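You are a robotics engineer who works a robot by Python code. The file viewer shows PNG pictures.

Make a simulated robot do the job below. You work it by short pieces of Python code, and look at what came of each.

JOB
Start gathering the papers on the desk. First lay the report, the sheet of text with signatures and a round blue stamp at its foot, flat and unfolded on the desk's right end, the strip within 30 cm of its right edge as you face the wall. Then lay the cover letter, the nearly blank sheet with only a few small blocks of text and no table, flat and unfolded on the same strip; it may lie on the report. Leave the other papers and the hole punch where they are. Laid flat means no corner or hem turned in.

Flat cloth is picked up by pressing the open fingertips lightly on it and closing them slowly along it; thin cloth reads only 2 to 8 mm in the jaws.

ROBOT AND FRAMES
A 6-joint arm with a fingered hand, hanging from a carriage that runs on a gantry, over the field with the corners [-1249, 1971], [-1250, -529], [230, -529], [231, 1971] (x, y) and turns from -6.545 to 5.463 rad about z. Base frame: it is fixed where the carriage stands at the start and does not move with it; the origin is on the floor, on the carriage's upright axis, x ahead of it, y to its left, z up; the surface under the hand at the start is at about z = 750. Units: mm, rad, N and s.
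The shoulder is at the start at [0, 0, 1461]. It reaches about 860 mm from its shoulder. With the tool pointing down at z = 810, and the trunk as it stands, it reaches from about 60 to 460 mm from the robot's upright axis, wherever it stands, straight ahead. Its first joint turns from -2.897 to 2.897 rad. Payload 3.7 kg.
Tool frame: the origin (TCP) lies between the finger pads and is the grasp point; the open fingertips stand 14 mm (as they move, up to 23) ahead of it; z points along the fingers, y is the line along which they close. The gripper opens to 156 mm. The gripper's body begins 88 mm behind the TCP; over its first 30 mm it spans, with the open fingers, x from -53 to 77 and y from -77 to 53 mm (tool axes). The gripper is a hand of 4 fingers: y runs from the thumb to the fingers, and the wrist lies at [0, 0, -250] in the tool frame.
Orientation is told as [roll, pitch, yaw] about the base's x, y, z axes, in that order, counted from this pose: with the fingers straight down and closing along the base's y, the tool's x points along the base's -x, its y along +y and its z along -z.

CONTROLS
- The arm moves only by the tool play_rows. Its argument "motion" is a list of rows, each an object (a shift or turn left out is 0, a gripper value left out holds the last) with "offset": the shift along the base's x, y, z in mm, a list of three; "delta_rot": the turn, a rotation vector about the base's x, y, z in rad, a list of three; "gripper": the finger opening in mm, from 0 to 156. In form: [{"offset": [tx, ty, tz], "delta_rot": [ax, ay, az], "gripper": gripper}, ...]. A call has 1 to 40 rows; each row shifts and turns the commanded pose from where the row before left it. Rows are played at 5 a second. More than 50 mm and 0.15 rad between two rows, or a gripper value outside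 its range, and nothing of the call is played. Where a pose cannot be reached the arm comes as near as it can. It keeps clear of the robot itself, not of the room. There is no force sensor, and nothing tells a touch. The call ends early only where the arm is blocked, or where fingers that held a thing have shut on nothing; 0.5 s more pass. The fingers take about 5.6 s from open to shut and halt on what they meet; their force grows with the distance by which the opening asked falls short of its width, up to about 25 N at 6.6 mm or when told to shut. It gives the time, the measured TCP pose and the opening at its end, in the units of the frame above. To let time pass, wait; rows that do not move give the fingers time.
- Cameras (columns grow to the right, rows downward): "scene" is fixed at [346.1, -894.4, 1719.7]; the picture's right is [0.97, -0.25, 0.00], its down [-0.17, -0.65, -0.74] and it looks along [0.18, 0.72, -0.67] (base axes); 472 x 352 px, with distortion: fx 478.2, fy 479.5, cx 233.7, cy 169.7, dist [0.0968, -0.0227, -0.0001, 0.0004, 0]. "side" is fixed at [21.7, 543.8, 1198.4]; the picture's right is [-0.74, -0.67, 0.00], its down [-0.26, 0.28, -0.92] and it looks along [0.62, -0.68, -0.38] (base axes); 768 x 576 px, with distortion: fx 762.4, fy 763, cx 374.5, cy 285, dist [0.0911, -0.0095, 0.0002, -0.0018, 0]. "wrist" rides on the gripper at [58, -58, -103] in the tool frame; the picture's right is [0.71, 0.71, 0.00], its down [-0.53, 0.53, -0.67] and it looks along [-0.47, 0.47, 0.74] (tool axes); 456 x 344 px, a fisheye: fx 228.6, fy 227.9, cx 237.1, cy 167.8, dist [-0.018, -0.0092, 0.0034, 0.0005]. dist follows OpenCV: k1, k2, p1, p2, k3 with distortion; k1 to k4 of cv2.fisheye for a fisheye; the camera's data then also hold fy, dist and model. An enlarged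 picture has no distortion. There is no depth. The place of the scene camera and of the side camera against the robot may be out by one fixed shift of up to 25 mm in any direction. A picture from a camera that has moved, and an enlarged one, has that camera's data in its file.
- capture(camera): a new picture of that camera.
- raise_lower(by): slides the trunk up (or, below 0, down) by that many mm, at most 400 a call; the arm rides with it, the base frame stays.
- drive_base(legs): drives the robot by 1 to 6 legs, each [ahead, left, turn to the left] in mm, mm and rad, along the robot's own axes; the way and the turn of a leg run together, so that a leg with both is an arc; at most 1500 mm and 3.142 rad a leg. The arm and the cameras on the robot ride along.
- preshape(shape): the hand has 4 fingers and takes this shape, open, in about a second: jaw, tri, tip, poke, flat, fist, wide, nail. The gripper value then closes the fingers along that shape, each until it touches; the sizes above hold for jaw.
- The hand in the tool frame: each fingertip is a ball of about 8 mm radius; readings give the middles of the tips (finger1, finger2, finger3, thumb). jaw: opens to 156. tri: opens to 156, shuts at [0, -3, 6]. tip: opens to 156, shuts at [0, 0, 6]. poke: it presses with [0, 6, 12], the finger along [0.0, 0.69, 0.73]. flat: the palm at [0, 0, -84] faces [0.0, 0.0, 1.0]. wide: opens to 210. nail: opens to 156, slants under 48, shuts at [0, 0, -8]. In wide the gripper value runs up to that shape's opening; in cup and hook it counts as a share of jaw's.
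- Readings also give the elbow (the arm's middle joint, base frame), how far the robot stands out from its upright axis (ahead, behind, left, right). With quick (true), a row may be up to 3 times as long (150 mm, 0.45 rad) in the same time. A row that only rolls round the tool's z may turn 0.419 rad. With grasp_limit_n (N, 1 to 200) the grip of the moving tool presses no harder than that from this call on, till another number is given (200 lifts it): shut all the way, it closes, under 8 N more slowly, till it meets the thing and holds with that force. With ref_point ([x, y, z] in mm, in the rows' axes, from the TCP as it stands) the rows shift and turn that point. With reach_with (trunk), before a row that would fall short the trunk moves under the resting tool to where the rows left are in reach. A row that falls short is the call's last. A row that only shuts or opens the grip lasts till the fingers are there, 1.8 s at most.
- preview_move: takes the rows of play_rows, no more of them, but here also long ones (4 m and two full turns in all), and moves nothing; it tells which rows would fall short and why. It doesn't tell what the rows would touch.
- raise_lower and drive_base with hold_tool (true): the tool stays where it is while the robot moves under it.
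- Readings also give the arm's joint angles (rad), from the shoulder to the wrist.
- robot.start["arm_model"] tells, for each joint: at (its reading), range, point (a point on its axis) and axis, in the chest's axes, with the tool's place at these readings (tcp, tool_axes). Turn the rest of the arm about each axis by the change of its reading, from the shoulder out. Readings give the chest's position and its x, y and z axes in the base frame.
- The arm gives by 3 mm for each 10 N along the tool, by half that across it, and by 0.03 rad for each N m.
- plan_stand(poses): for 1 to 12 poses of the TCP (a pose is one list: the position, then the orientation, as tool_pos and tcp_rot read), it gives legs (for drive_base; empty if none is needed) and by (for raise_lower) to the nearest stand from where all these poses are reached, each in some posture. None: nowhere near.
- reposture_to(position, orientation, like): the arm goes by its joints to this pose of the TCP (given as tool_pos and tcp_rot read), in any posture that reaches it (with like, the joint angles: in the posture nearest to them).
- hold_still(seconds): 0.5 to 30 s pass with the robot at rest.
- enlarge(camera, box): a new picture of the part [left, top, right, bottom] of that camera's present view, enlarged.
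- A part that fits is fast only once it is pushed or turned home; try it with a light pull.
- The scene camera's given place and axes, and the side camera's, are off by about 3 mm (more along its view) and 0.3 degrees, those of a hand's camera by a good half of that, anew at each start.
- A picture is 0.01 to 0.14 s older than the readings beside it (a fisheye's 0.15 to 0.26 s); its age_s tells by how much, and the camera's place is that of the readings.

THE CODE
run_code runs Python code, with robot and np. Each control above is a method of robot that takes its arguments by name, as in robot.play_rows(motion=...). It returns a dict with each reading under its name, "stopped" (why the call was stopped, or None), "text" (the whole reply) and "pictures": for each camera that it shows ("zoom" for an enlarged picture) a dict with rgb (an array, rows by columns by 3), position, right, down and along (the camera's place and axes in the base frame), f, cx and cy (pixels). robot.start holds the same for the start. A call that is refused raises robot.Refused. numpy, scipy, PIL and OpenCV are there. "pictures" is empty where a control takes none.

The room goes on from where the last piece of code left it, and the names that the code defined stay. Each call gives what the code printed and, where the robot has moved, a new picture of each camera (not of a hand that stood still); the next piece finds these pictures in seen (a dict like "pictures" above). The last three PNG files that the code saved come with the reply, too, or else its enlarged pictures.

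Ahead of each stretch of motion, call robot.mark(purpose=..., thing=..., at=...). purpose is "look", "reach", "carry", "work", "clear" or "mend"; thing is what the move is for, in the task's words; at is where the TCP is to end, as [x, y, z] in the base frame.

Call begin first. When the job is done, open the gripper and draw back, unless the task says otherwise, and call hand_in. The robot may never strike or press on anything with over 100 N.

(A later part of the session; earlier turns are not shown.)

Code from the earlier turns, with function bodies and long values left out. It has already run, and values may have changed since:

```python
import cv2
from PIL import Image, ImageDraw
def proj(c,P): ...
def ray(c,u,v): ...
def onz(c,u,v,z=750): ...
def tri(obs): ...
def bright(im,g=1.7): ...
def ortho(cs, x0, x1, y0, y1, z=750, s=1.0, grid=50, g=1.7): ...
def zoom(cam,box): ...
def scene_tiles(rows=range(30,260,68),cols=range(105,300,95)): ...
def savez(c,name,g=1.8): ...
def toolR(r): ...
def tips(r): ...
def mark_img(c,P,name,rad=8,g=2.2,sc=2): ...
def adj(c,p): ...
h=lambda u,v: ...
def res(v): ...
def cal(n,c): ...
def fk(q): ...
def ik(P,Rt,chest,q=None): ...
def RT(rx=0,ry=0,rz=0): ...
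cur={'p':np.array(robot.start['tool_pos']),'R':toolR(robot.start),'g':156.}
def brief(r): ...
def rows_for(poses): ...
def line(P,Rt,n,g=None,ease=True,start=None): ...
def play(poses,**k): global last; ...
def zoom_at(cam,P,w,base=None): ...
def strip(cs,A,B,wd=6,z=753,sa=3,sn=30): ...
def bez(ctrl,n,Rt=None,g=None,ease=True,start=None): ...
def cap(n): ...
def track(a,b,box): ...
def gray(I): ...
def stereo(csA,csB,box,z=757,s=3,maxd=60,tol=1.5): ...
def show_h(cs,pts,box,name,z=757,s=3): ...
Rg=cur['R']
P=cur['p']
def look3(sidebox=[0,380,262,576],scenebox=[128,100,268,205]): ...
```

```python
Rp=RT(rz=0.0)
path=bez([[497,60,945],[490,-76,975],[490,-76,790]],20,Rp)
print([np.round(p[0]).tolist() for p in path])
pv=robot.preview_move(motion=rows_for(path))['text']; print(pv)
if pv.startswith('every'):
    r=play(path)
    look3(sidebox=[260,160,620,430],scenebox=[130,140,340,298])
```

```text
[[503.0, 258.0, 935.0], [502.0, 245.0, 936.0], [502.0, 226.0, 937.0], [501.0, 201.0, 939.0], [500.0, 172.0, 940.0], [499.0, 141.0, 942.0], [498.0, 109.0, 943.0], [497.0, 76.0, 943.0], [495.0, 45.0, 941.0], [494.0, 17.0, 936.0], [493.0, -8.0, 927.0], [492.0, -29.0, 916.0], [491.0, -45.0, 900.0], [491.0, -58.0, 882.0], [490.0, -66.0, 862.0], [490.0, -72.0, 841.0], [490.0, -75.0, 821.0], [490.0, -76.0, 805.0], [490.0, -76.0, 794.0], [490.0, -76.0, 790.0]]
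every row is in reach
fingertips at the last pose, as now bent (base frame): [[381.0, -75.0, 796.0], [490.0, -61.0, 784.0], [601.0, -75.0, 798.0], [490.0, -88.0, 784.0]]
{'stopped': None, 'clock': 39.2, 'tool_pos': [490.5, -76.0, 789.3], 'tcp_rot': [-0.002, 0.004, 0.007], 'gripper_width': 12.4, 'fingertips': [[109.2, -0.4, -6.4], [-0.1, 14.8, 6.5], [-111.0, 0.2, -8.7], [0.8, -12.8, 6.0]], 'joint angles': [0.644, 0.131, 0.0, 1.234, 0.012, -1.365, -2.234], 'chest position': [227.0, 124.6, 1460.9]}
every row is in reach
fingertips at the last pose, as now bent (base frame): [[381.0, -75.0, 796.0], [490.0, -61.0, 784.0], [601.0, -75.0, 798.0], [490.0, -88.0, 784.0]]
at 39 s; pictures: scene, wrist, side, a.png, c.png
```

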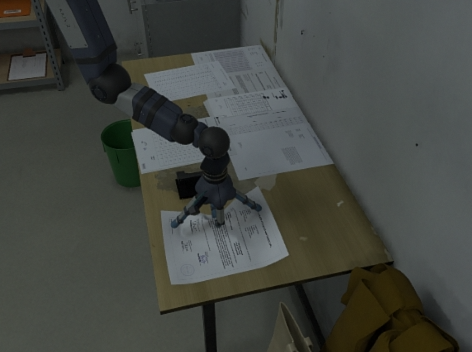

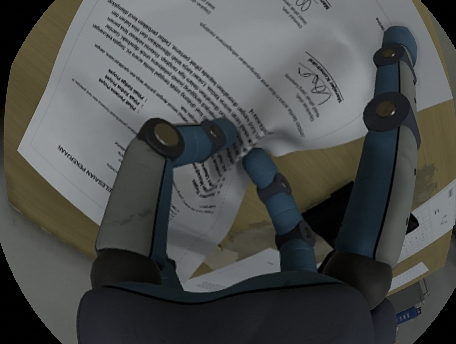

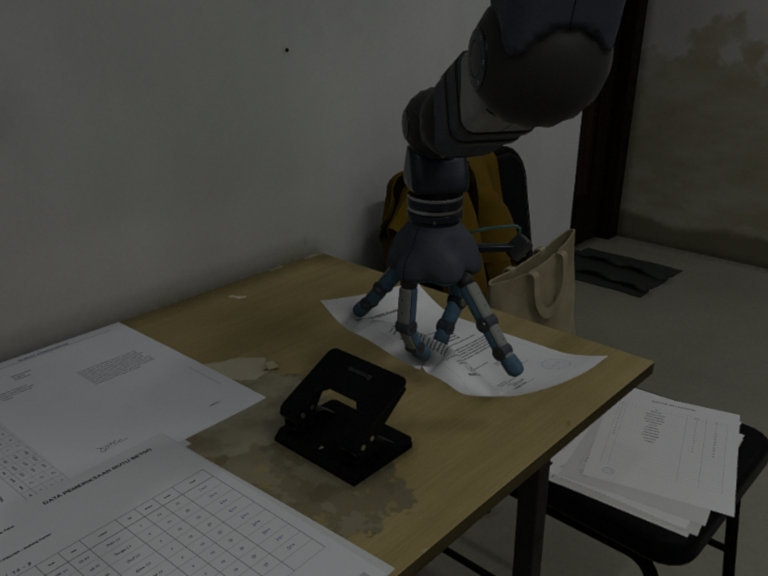

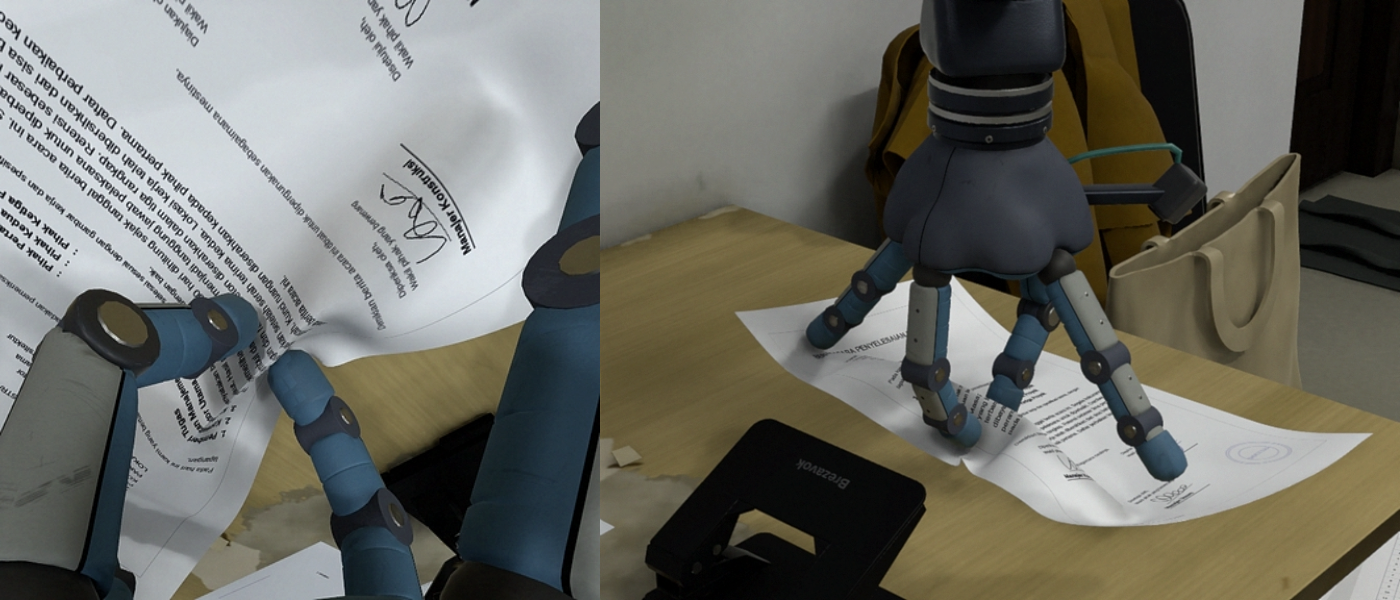

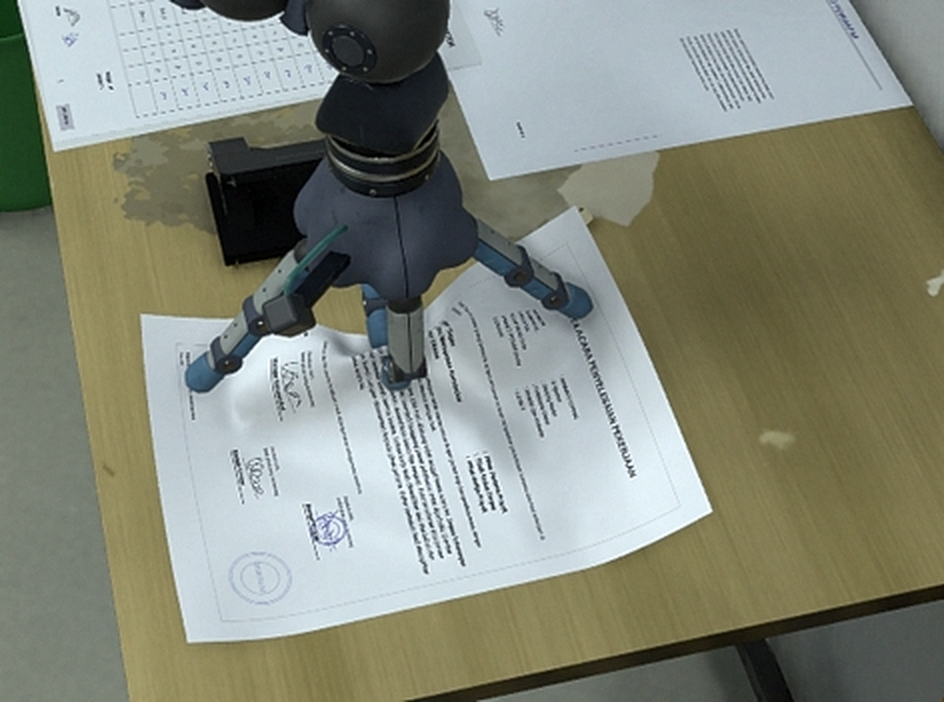

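```python
sc=cal('scene',seen['scene']); sd=cal('side',seen['side'])
for a,b in (((171.5,284),(607,356)),((288,255),(421,286)),((258.5,187),(321,300))):
    print(tri([(sc,*a),(sd,*b)]))
Pp=np.array([490,-76,768.])
path=line(Pp,Rp,4)
path+=[(Pp+[0,0,0.3*i],Rp,15+5*i) for i in range(1,11)]
r=play(path)
robot.mark(purpose='clear',thing='the report',at=[495,-74,810])
r=play(line([495,-74,810],Rp,5,g=70))
look3(sidebox=[260,160,620,430],scenebox=[130,140,340,298])
```

```text
(array([ 349.056, -223.43 ,  767.577]), [0.2, 0.2])
(array([ 630.174, -223.001,  780.569]), [3.2, 3.2])
(array([616.347, -22.501, 826.204]), [0.6, 0.6])
{'stopped': None, 'clock': 44.3, 'tool_pos': [490.4, -74.2, 770.0], 'tcp_rot': [-0.002, 0.004, 0.007], 'gripper_width': 64.6, 'fingertips': [[114.7, -0.3, -11.2], [-0.7, 40.2, 5.7], [-111.0, 0.2, -8.7], [0.4, -40.0, 4.7]], 'joint angles': [0.642, 0.154, 0.0, 1.122, 0.009, -1.278, -2.229], 'chest position': [226.9, 124.6, 1460.9]}
{'stopped': None, 'clock': 45.8, 'tool_pos': [493.8, -72.5, 809.7], 'tcp_rot': [-0.002, 0.004, 0.007], 'gripper_width': 70.0, 'fingertips': [[114.7, -0.3, -11.2], [0.8, 42.0, 6.0], [-111.0, 0.2, -8.7], [-0.1, -43.4, 6.1]], 'joint angles': [0.627, 0.115, 0.0, 1.332, 0.021, -1.447, -2.227], 'chest position': [226.9, 124.6, 1460.9]}
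every row is in reach
fingertips at the last pose, as now bent (base frame): [[380.0, -73.0, 821.0], [495.0, -30.0, 804.0], [606.0, -73.0, 818.0], [495.0, -116.0, 804.0]]
at 46 s; pictures: scene, wrist, side, a.png, c.png
```

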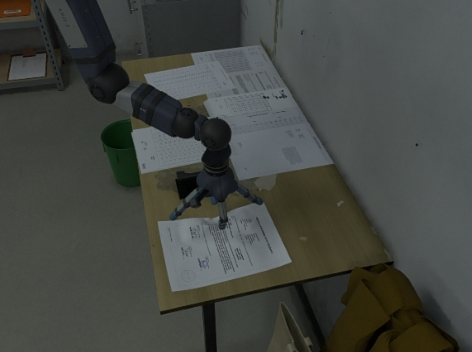

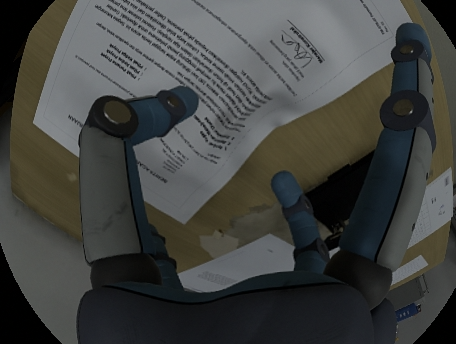

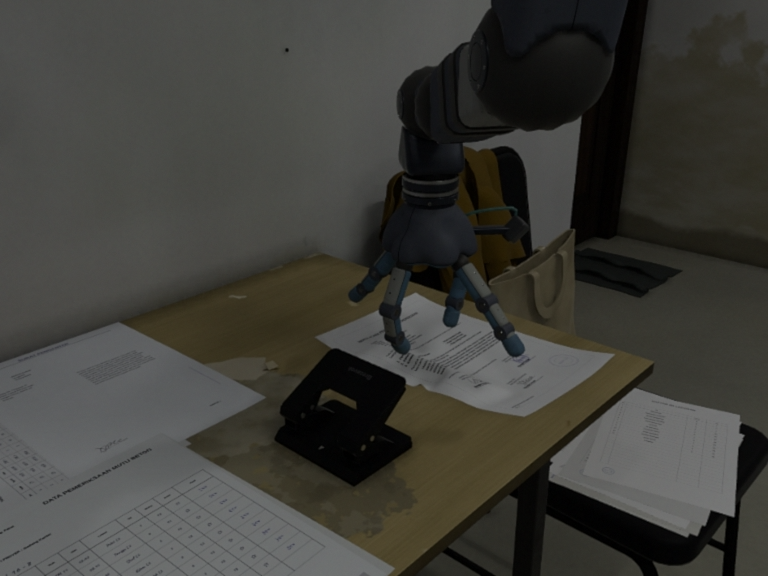

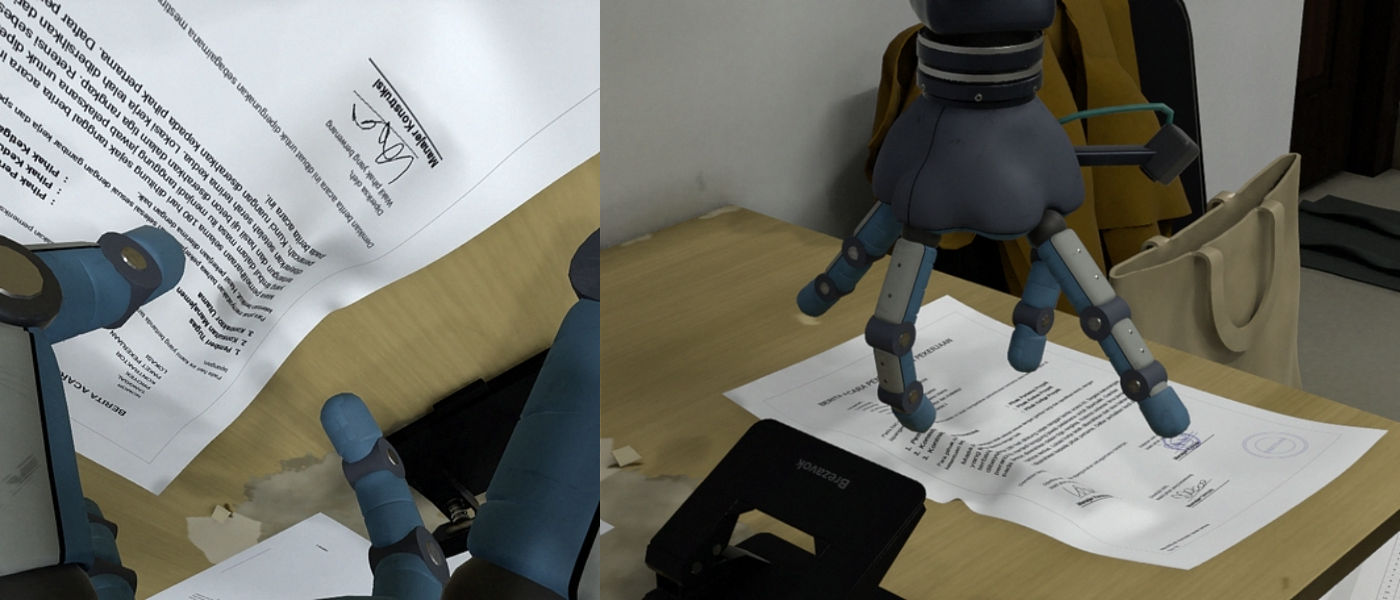

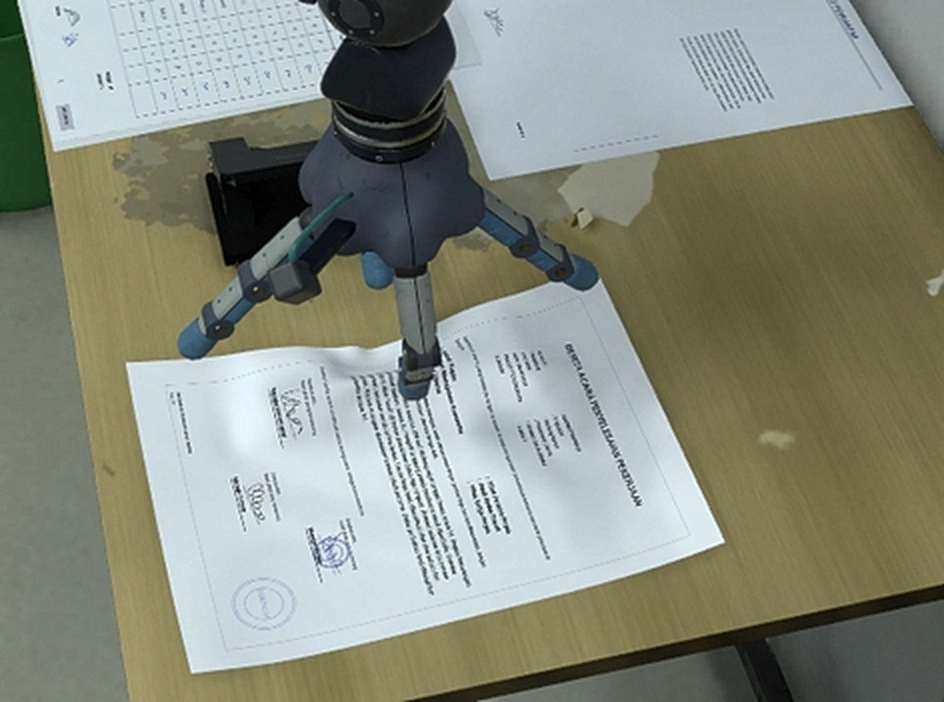

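```python
box=(300,680,-290,30)
sc_=[zoom_at('scene',[x,y,755],90) for x in (410,570) for y in (-80,-190)]
sd_=[zoom_at('side',[x,-135,755],200) for x in (410,570)]
wr_=[cal('wrist',cap('wrist'))]+[cal('wrist',zoom('wrist',b)) for b in ([20,0,190,170],[150,0,320,170],[270,0,440,170],[130,70,300,240])]
p1=stereo(sc_,sd_,box,tol=3,maxd=35); p2=stereo(sc_,wr_,box,tol=4,maxd=35)
show_h(sc_,p1,box,'a.png'); show_h(wr_,p2,box,'b.png')
savez(zoom_at('side',[490,-70,760],130),'c.png',2)
```

```text
at 46 s; pictures: a.png, b.png, c.png
```

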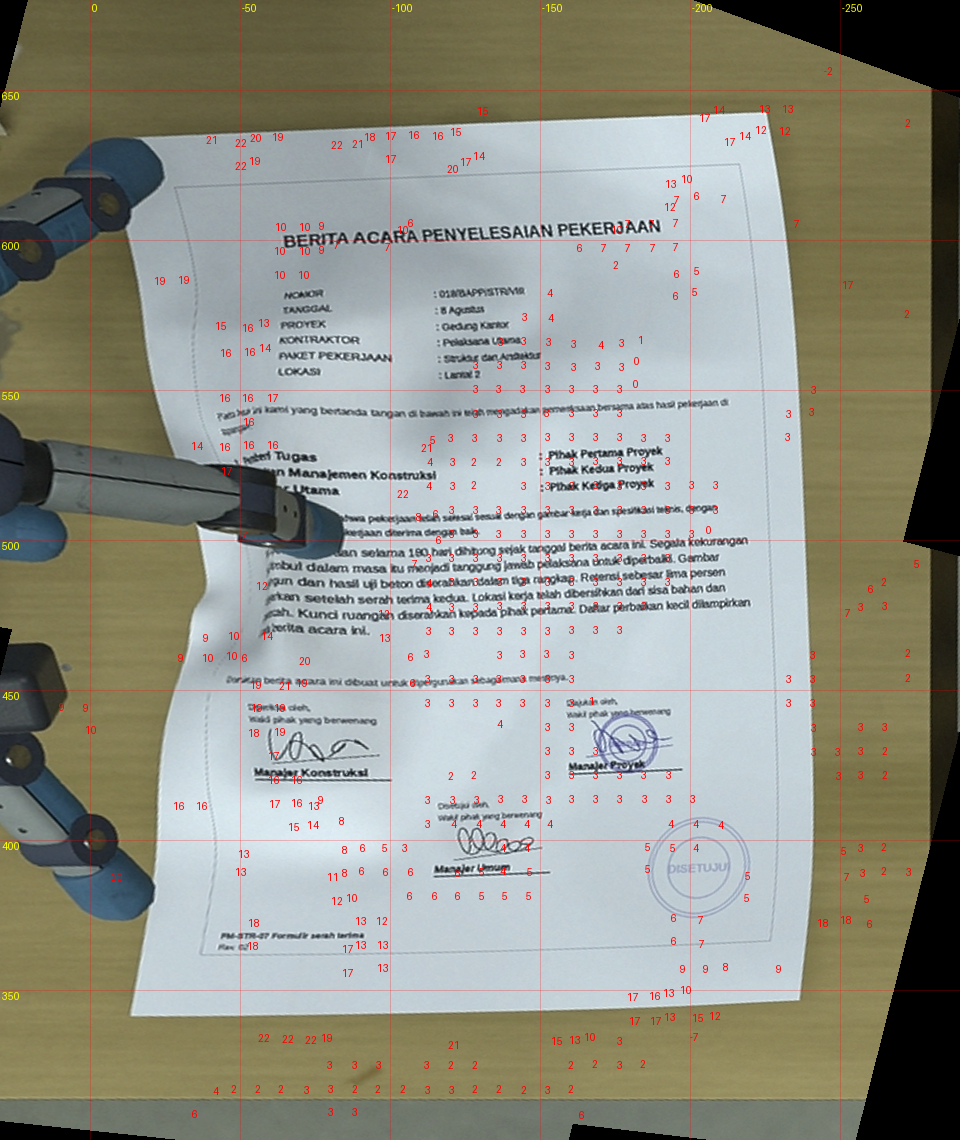

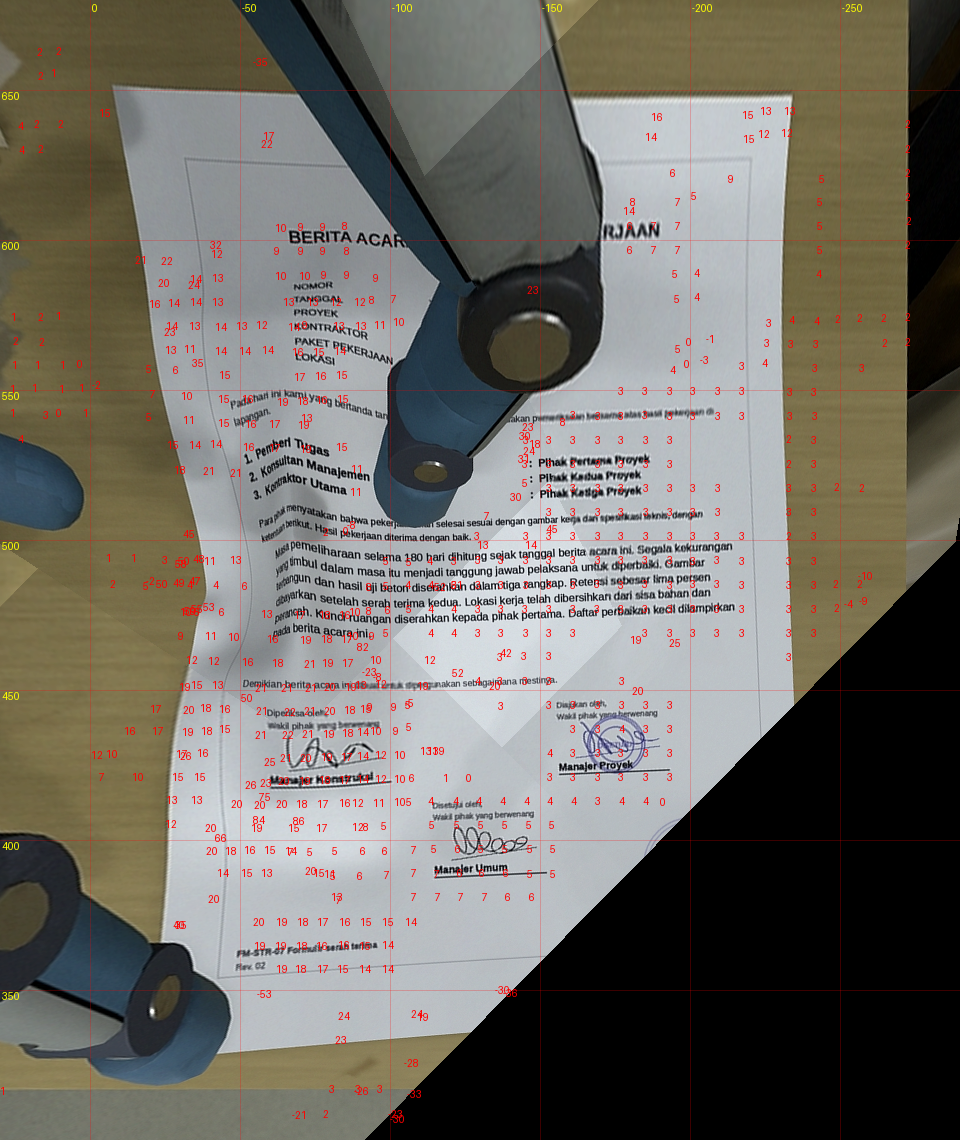

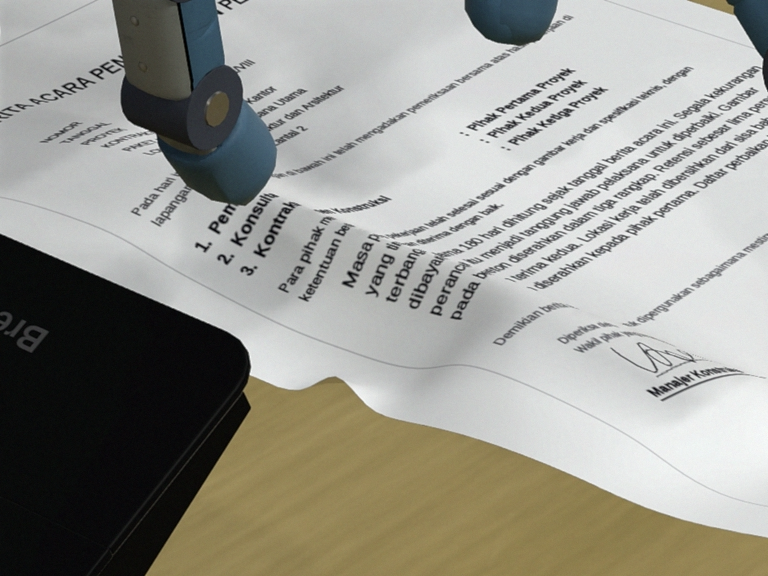

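```python
sb=[330,300,560,472]
pre=zoom('side',sb)
robot.mark(purpose='work',thing='the report (press its crease flat)',at=[490,-114,764.5])
path=bez([[490,-114,805],[490,-114,783]],4,Rp,ease=False)
path+=[([490,-114,z],Rp,None) for z in (776,771,767.5,765.5,764.3)]
r=play(path,grasp_limit_n=2)
r=robot.hold_still(seconds=1.0); brief(r)
mid=zoom('side',sb)
Image.fromarray(bright(np.hstack([pre['rgb'],mid['rgb']]),1.9)).save('b.png')
look3(sidebox=[300,230,630,478],scenebox=[145,175,305,295])
```

```text
{'stopped': None, 'clock': 47.9, 'tool_pos': [490.7, -114.6, 765.0], 'tcp_rot': [0.002, 0.0, 0.0], 'gripper_width': 70.6, 'fingertips': [[114.7, -0.3, -11.2], [0.8, 42.0, 6.0], [-111.0, 0.2, -8.7], [-0.1, -43.4, 6.1]], 'joint angles': [0.733, 0.255, 0.0, 0.958, -0.002, -1.215, -2.306], 'chest position': [227.1, 124.6, 1461.0]}
{'stopped': None, 'clock': 48.9, 'tool_pos': [490.4, -114.6, 765.1], 'tcp_rot': [0.004, 0.002, 0.0], 'gripper_width': 69.8, 'fingertips': [[114.7, -0.3, -11.2], [0.8, 42.0, 6.0], [-111.0, 0.2, -8.7], [-0.1, -43.4, 6.1]], 'joint angles': [0.737, 0.255, 0.0, 0.958, -0.007, -1.216, -2.302], 'chest position': [227.0, 124.6, 1460.9]}
every row is in reach
fingertips at the last pose, as now bent (base frame): [[375.0, -113.0, 775.0], [490.0, -70.0, 758.0], [601.0, -113.0, 772.0], [490.0, -156.0, 758.0]]
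at 49 s; pictures: scene, wrist, side, b.png, a.png, c.png
```

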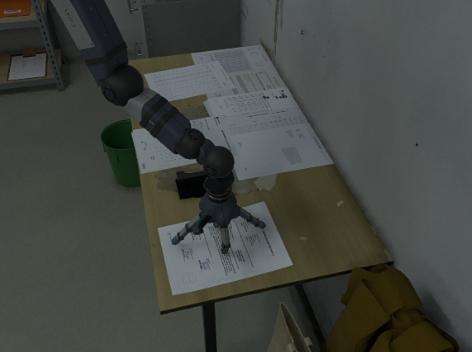

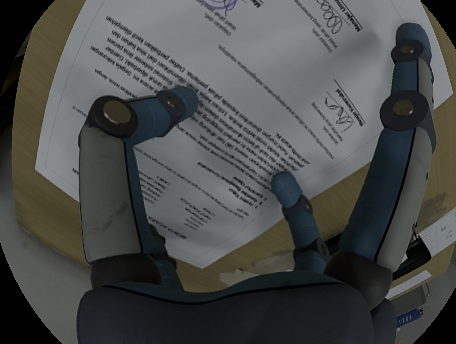

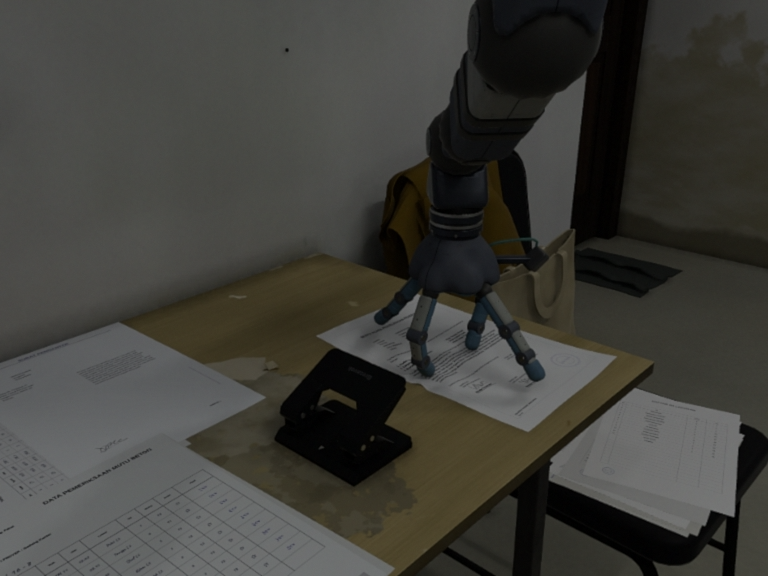

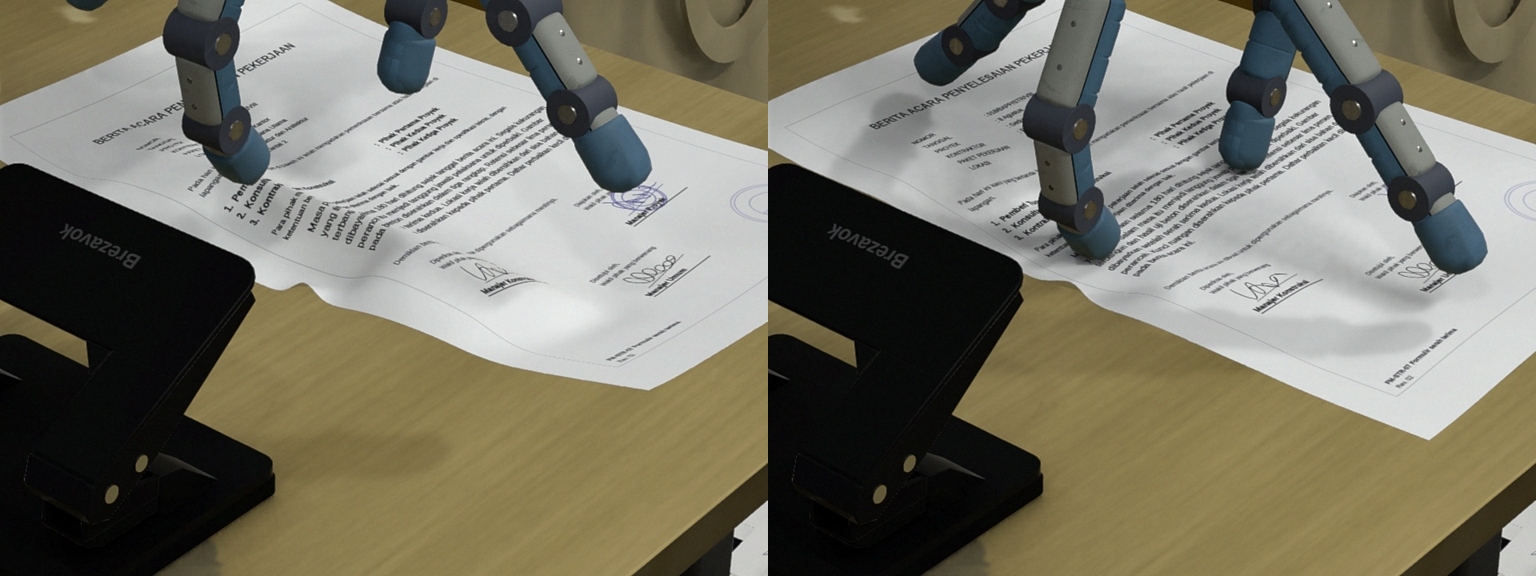

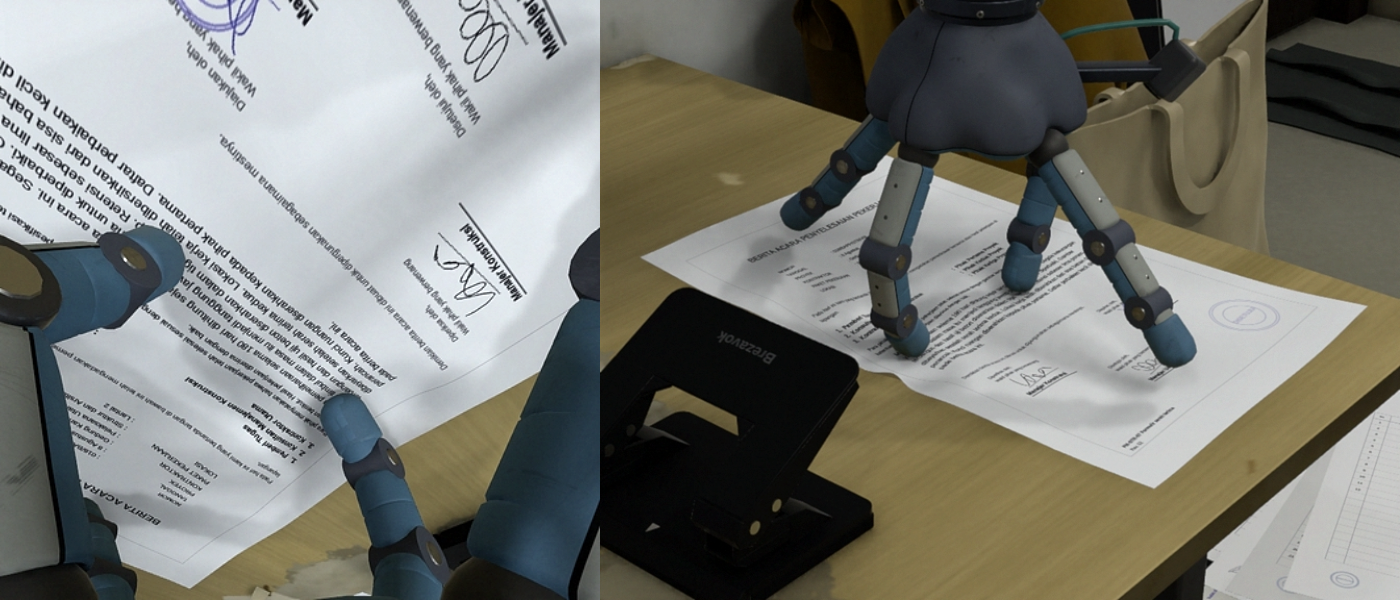

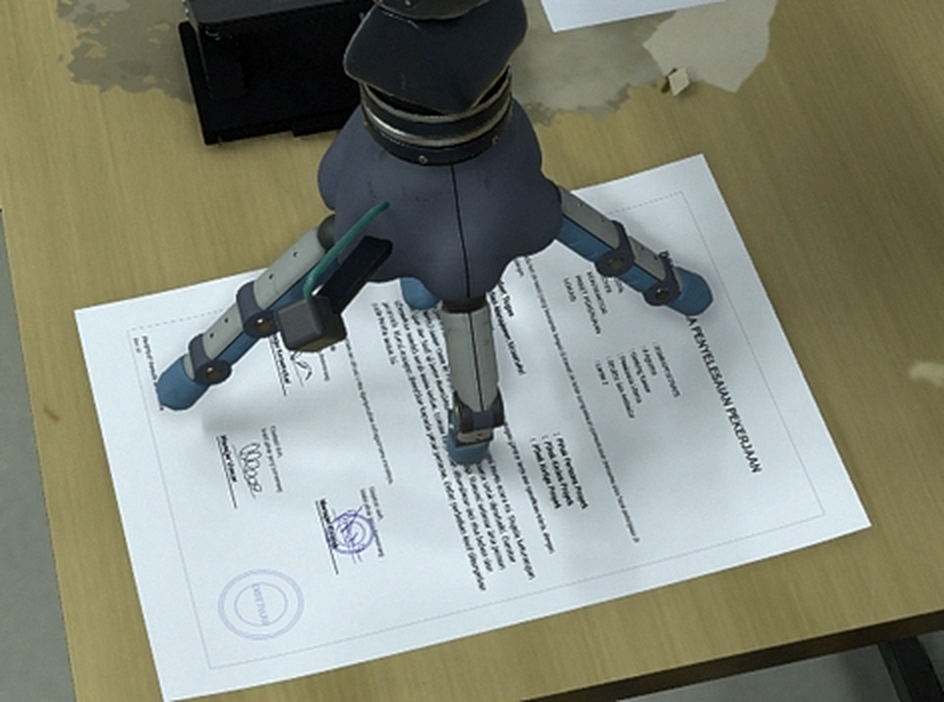

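```python
robot.mark(purpose='clear',thing='the report',at=[495,-112,805])
r=play(bez([[490,-114,790],[495,-112,805]],5,Rp))
def heights(box=(300,680,-290,30),xs=(410,570),ys=(-80,-190),z=755,maxd=25):
    sc_=[zoom_at('scene',[x,y,755],90) for x in xs for y in ys]
    sd_=[zoom_at('side',[x,np.mean(ys),755],200) for x in xs]
    wr_=[cal('wrist',cap('wrist'))]+[cal('wrist',zoom('wrist',b)) for b in ([20,0,190,170],[150,0,320,170],[270,0,440,170],[130,70,300,240])]
    p1=stereo(sc_,sd_,box,z=z,tol=3,maxd=maxd); p2=stereo(sc_,wr_,box,z=z,tol=4,maxd=maxd)
    show_h(sc_,p1,box,'a.png',z=z); show_h(wr_,p2,box,'b.png',z=z)
heights()
Image.fromarray(bright(np.hstack([pre['rgb'],zoom('side',sb)['rgb']]),1.9)).save('c.png')
```

```text
{'stopped': None, 'clock': 50.3, 'tool_pos': [495.1, -110.1, 804.7], 'tcp_rot': [-0.003, 0.002, 0.0], 'gripper_width': 70.5, 'fingertips': [[114.7, -0.3, -11.2], [0.8, 42.0, 6.0], [-111.0, 0.2, -8.7], [-0.1, -43.4, 6.1]], 'joint angles': [0.714, 0.199, 0.0, 1.201, 0.014, -1.4, -2.297], 'chest position': [227.0, 124.6, 1460.9]}
at 50 s; pictures: scene, wrist, side, a.png, b.png, c.png
```

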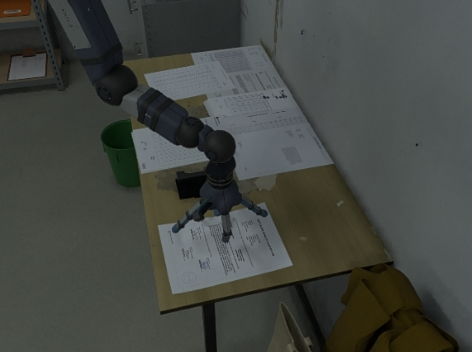

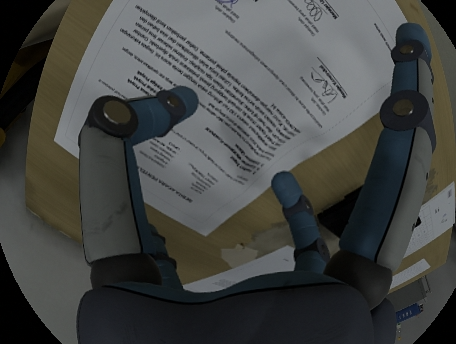

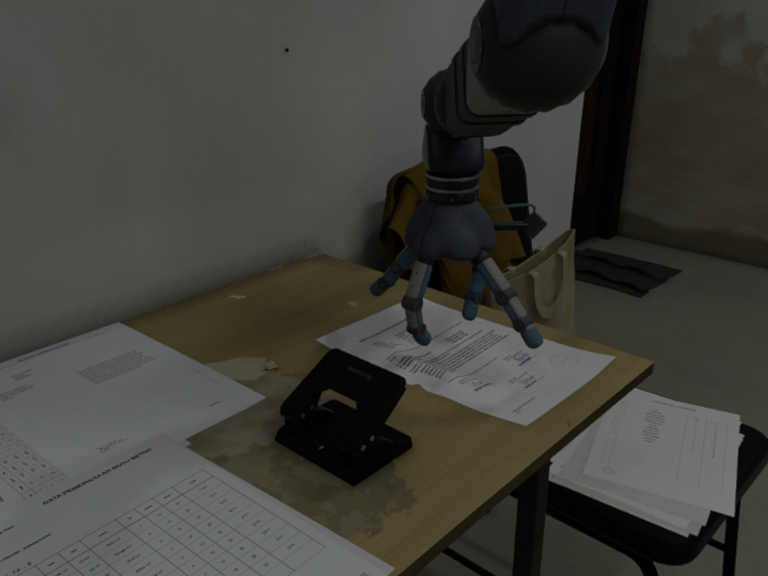

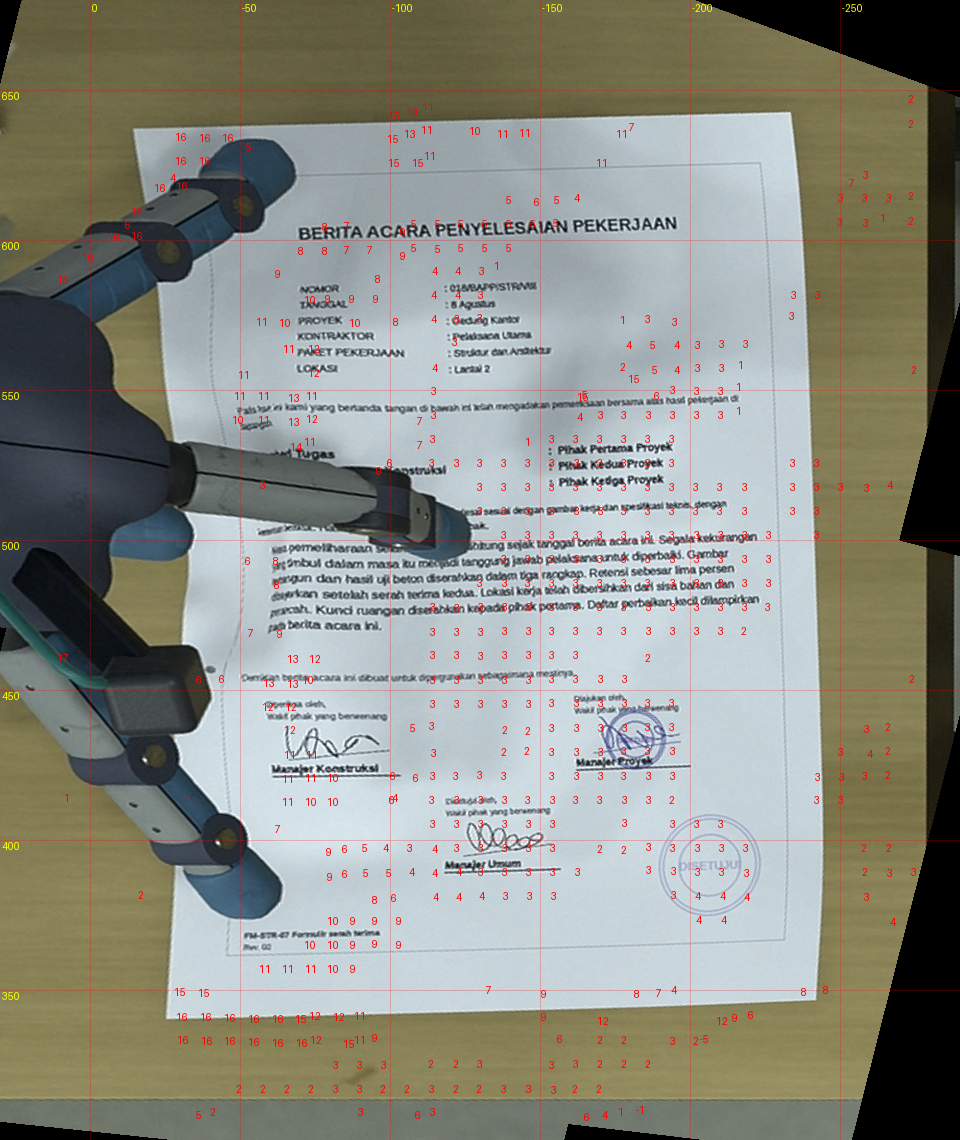

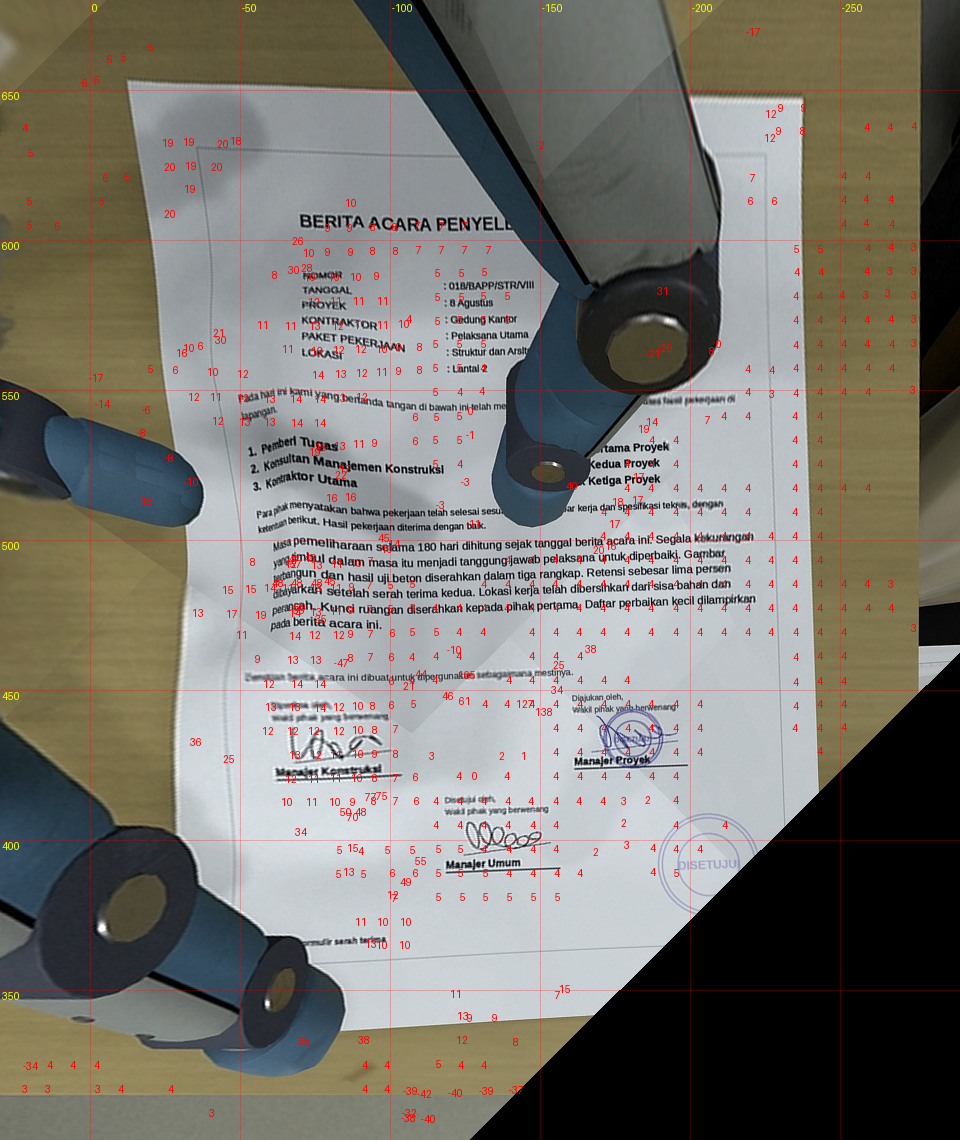

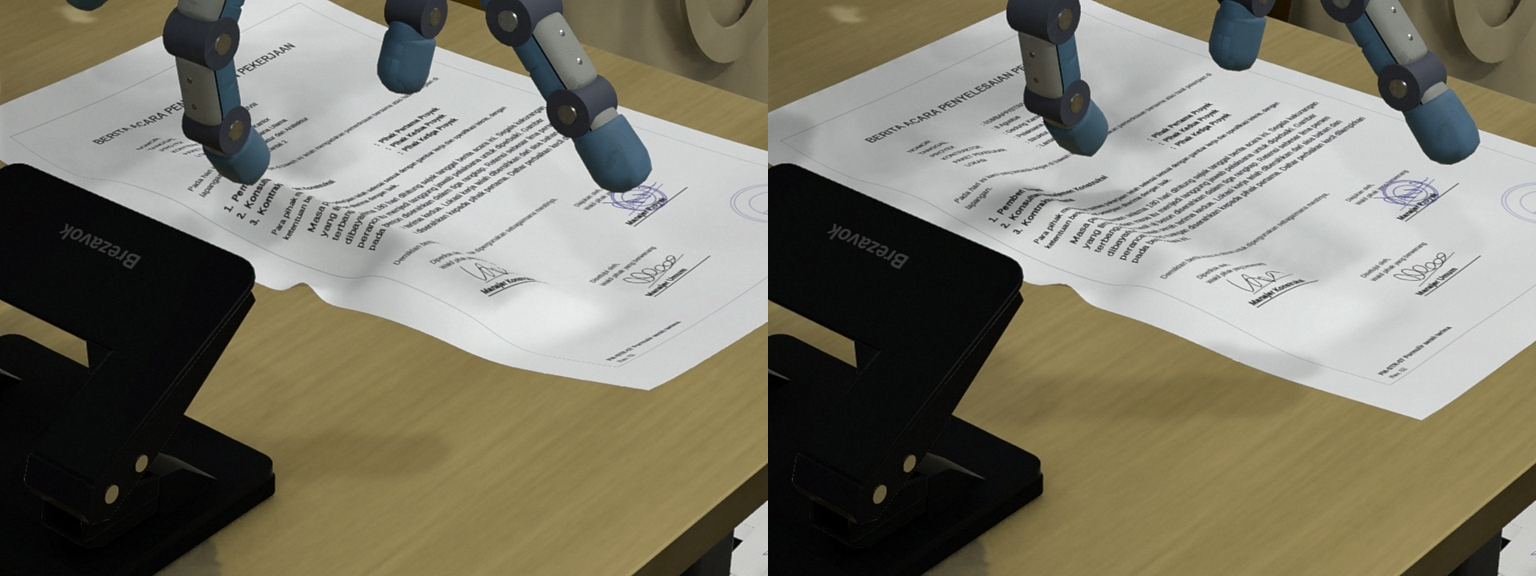

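```python
pre=zoom('side',sb)
def press_path(x,y,ztop=786,zp=764.0,hold=4,start=None,n=4):
    p0=(start or (cur['p'],))[0]
    path=bez([[x,y,max(p0[2],ztop+4)],[x,y,778]],n,Rp,ease=False,start=start)
    path+=[(np.array([x,y,z]),Rp,None) for z in (771,766.5,zp)+(zp,)*hold]
    return path
robot.mark(purpose='work',thing='the report (press its crease flat)',at=[440,-112,764])
r=play(press_path(440,-112))
m1=zoom('side',sb)
robot.mark(purpose='work',thing='the report (press its crease flat)',at=[540,-112,764])
path=[(np.array([440,-112,772.]),Rp,None),(np.array([445,-112,784.]),Rp,None)]
path+=press_path(540,-112,start=(path[-1][0],Rp,None),n=5,ztop=790)
r=play(path)
m2=zoom('side',sb)
robot.mark(purpose='clear',thing='the report',at=[555,-100,810])
r=play(bez([[540,-112,792],[555,-100,810]],5,Rp))
heights()
Image.fromarray(bright(np.vstack([np.hstack([pre['rgb'],m1['rgb']]),np.hstack([m2['rgb'],zoom('side',sb)['rgb']])]),1.9)).save('c.png')
```

```text
{'stopped': None, 'clock': 52.7, 'tool_pos': [442.0, -110.7, 765.9], 'tcp_rot': [0.004, 0.002, 0.0], 'gripper_width': 69.3, 'fingertips': [[114.7, -0.3, -11.2], [-0.2, 42.4, 5.5], [-111.0, 0.2, -8.7], [-0.1, -43.4, 6.1]], 'joint angles': [0.833, 0.122, 0.0, 1.145, -0.003, -1.272, -2.4], 'chest position': [226.9, 124.6, 1460.9]}
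{'stopped': None, 'clock': 55.7, 'tool_pos': [539.8, -111.5, 764.6], 'tcp_rot': [0.002, 0.002, 0.0], 'gripper_width': 71.1, 'fingertips': [[114.7, -0.3, -11.2], [0.2, 43.5, 5.7], [-111.0, 0.2, -8.7], [-0.1, -43.4, 6.1]], 'joint angles': [0.644, 0.424, 0.0, 0.682, 0.0, -1.108, -2.215], 'chest position': [227.0, 124.6, 1460.9]}
{'stopped': None, 'clock': 57.1, 'tool_pos': [556.3, -99.3, 810.0], 'tcp_rot': [-0.002, 0.001, -0.002], 'gripper_width': 71.1, 'fingertips': [[114.7, -0.3, -11.2], [0.2, 43.5, 5.7], [-111.0, 0.2, -8.7], [-0.1, -43.4, 6.1]], 'joint angles': [0.592, 0.342, 0.0, 1.005, 0.012, -1.349, -2.173], 'chest position': [227.0, 124.6, 1460.9]}
at 57 s; pictures: scene, wrist, side, a.png, b.png, c.png
```

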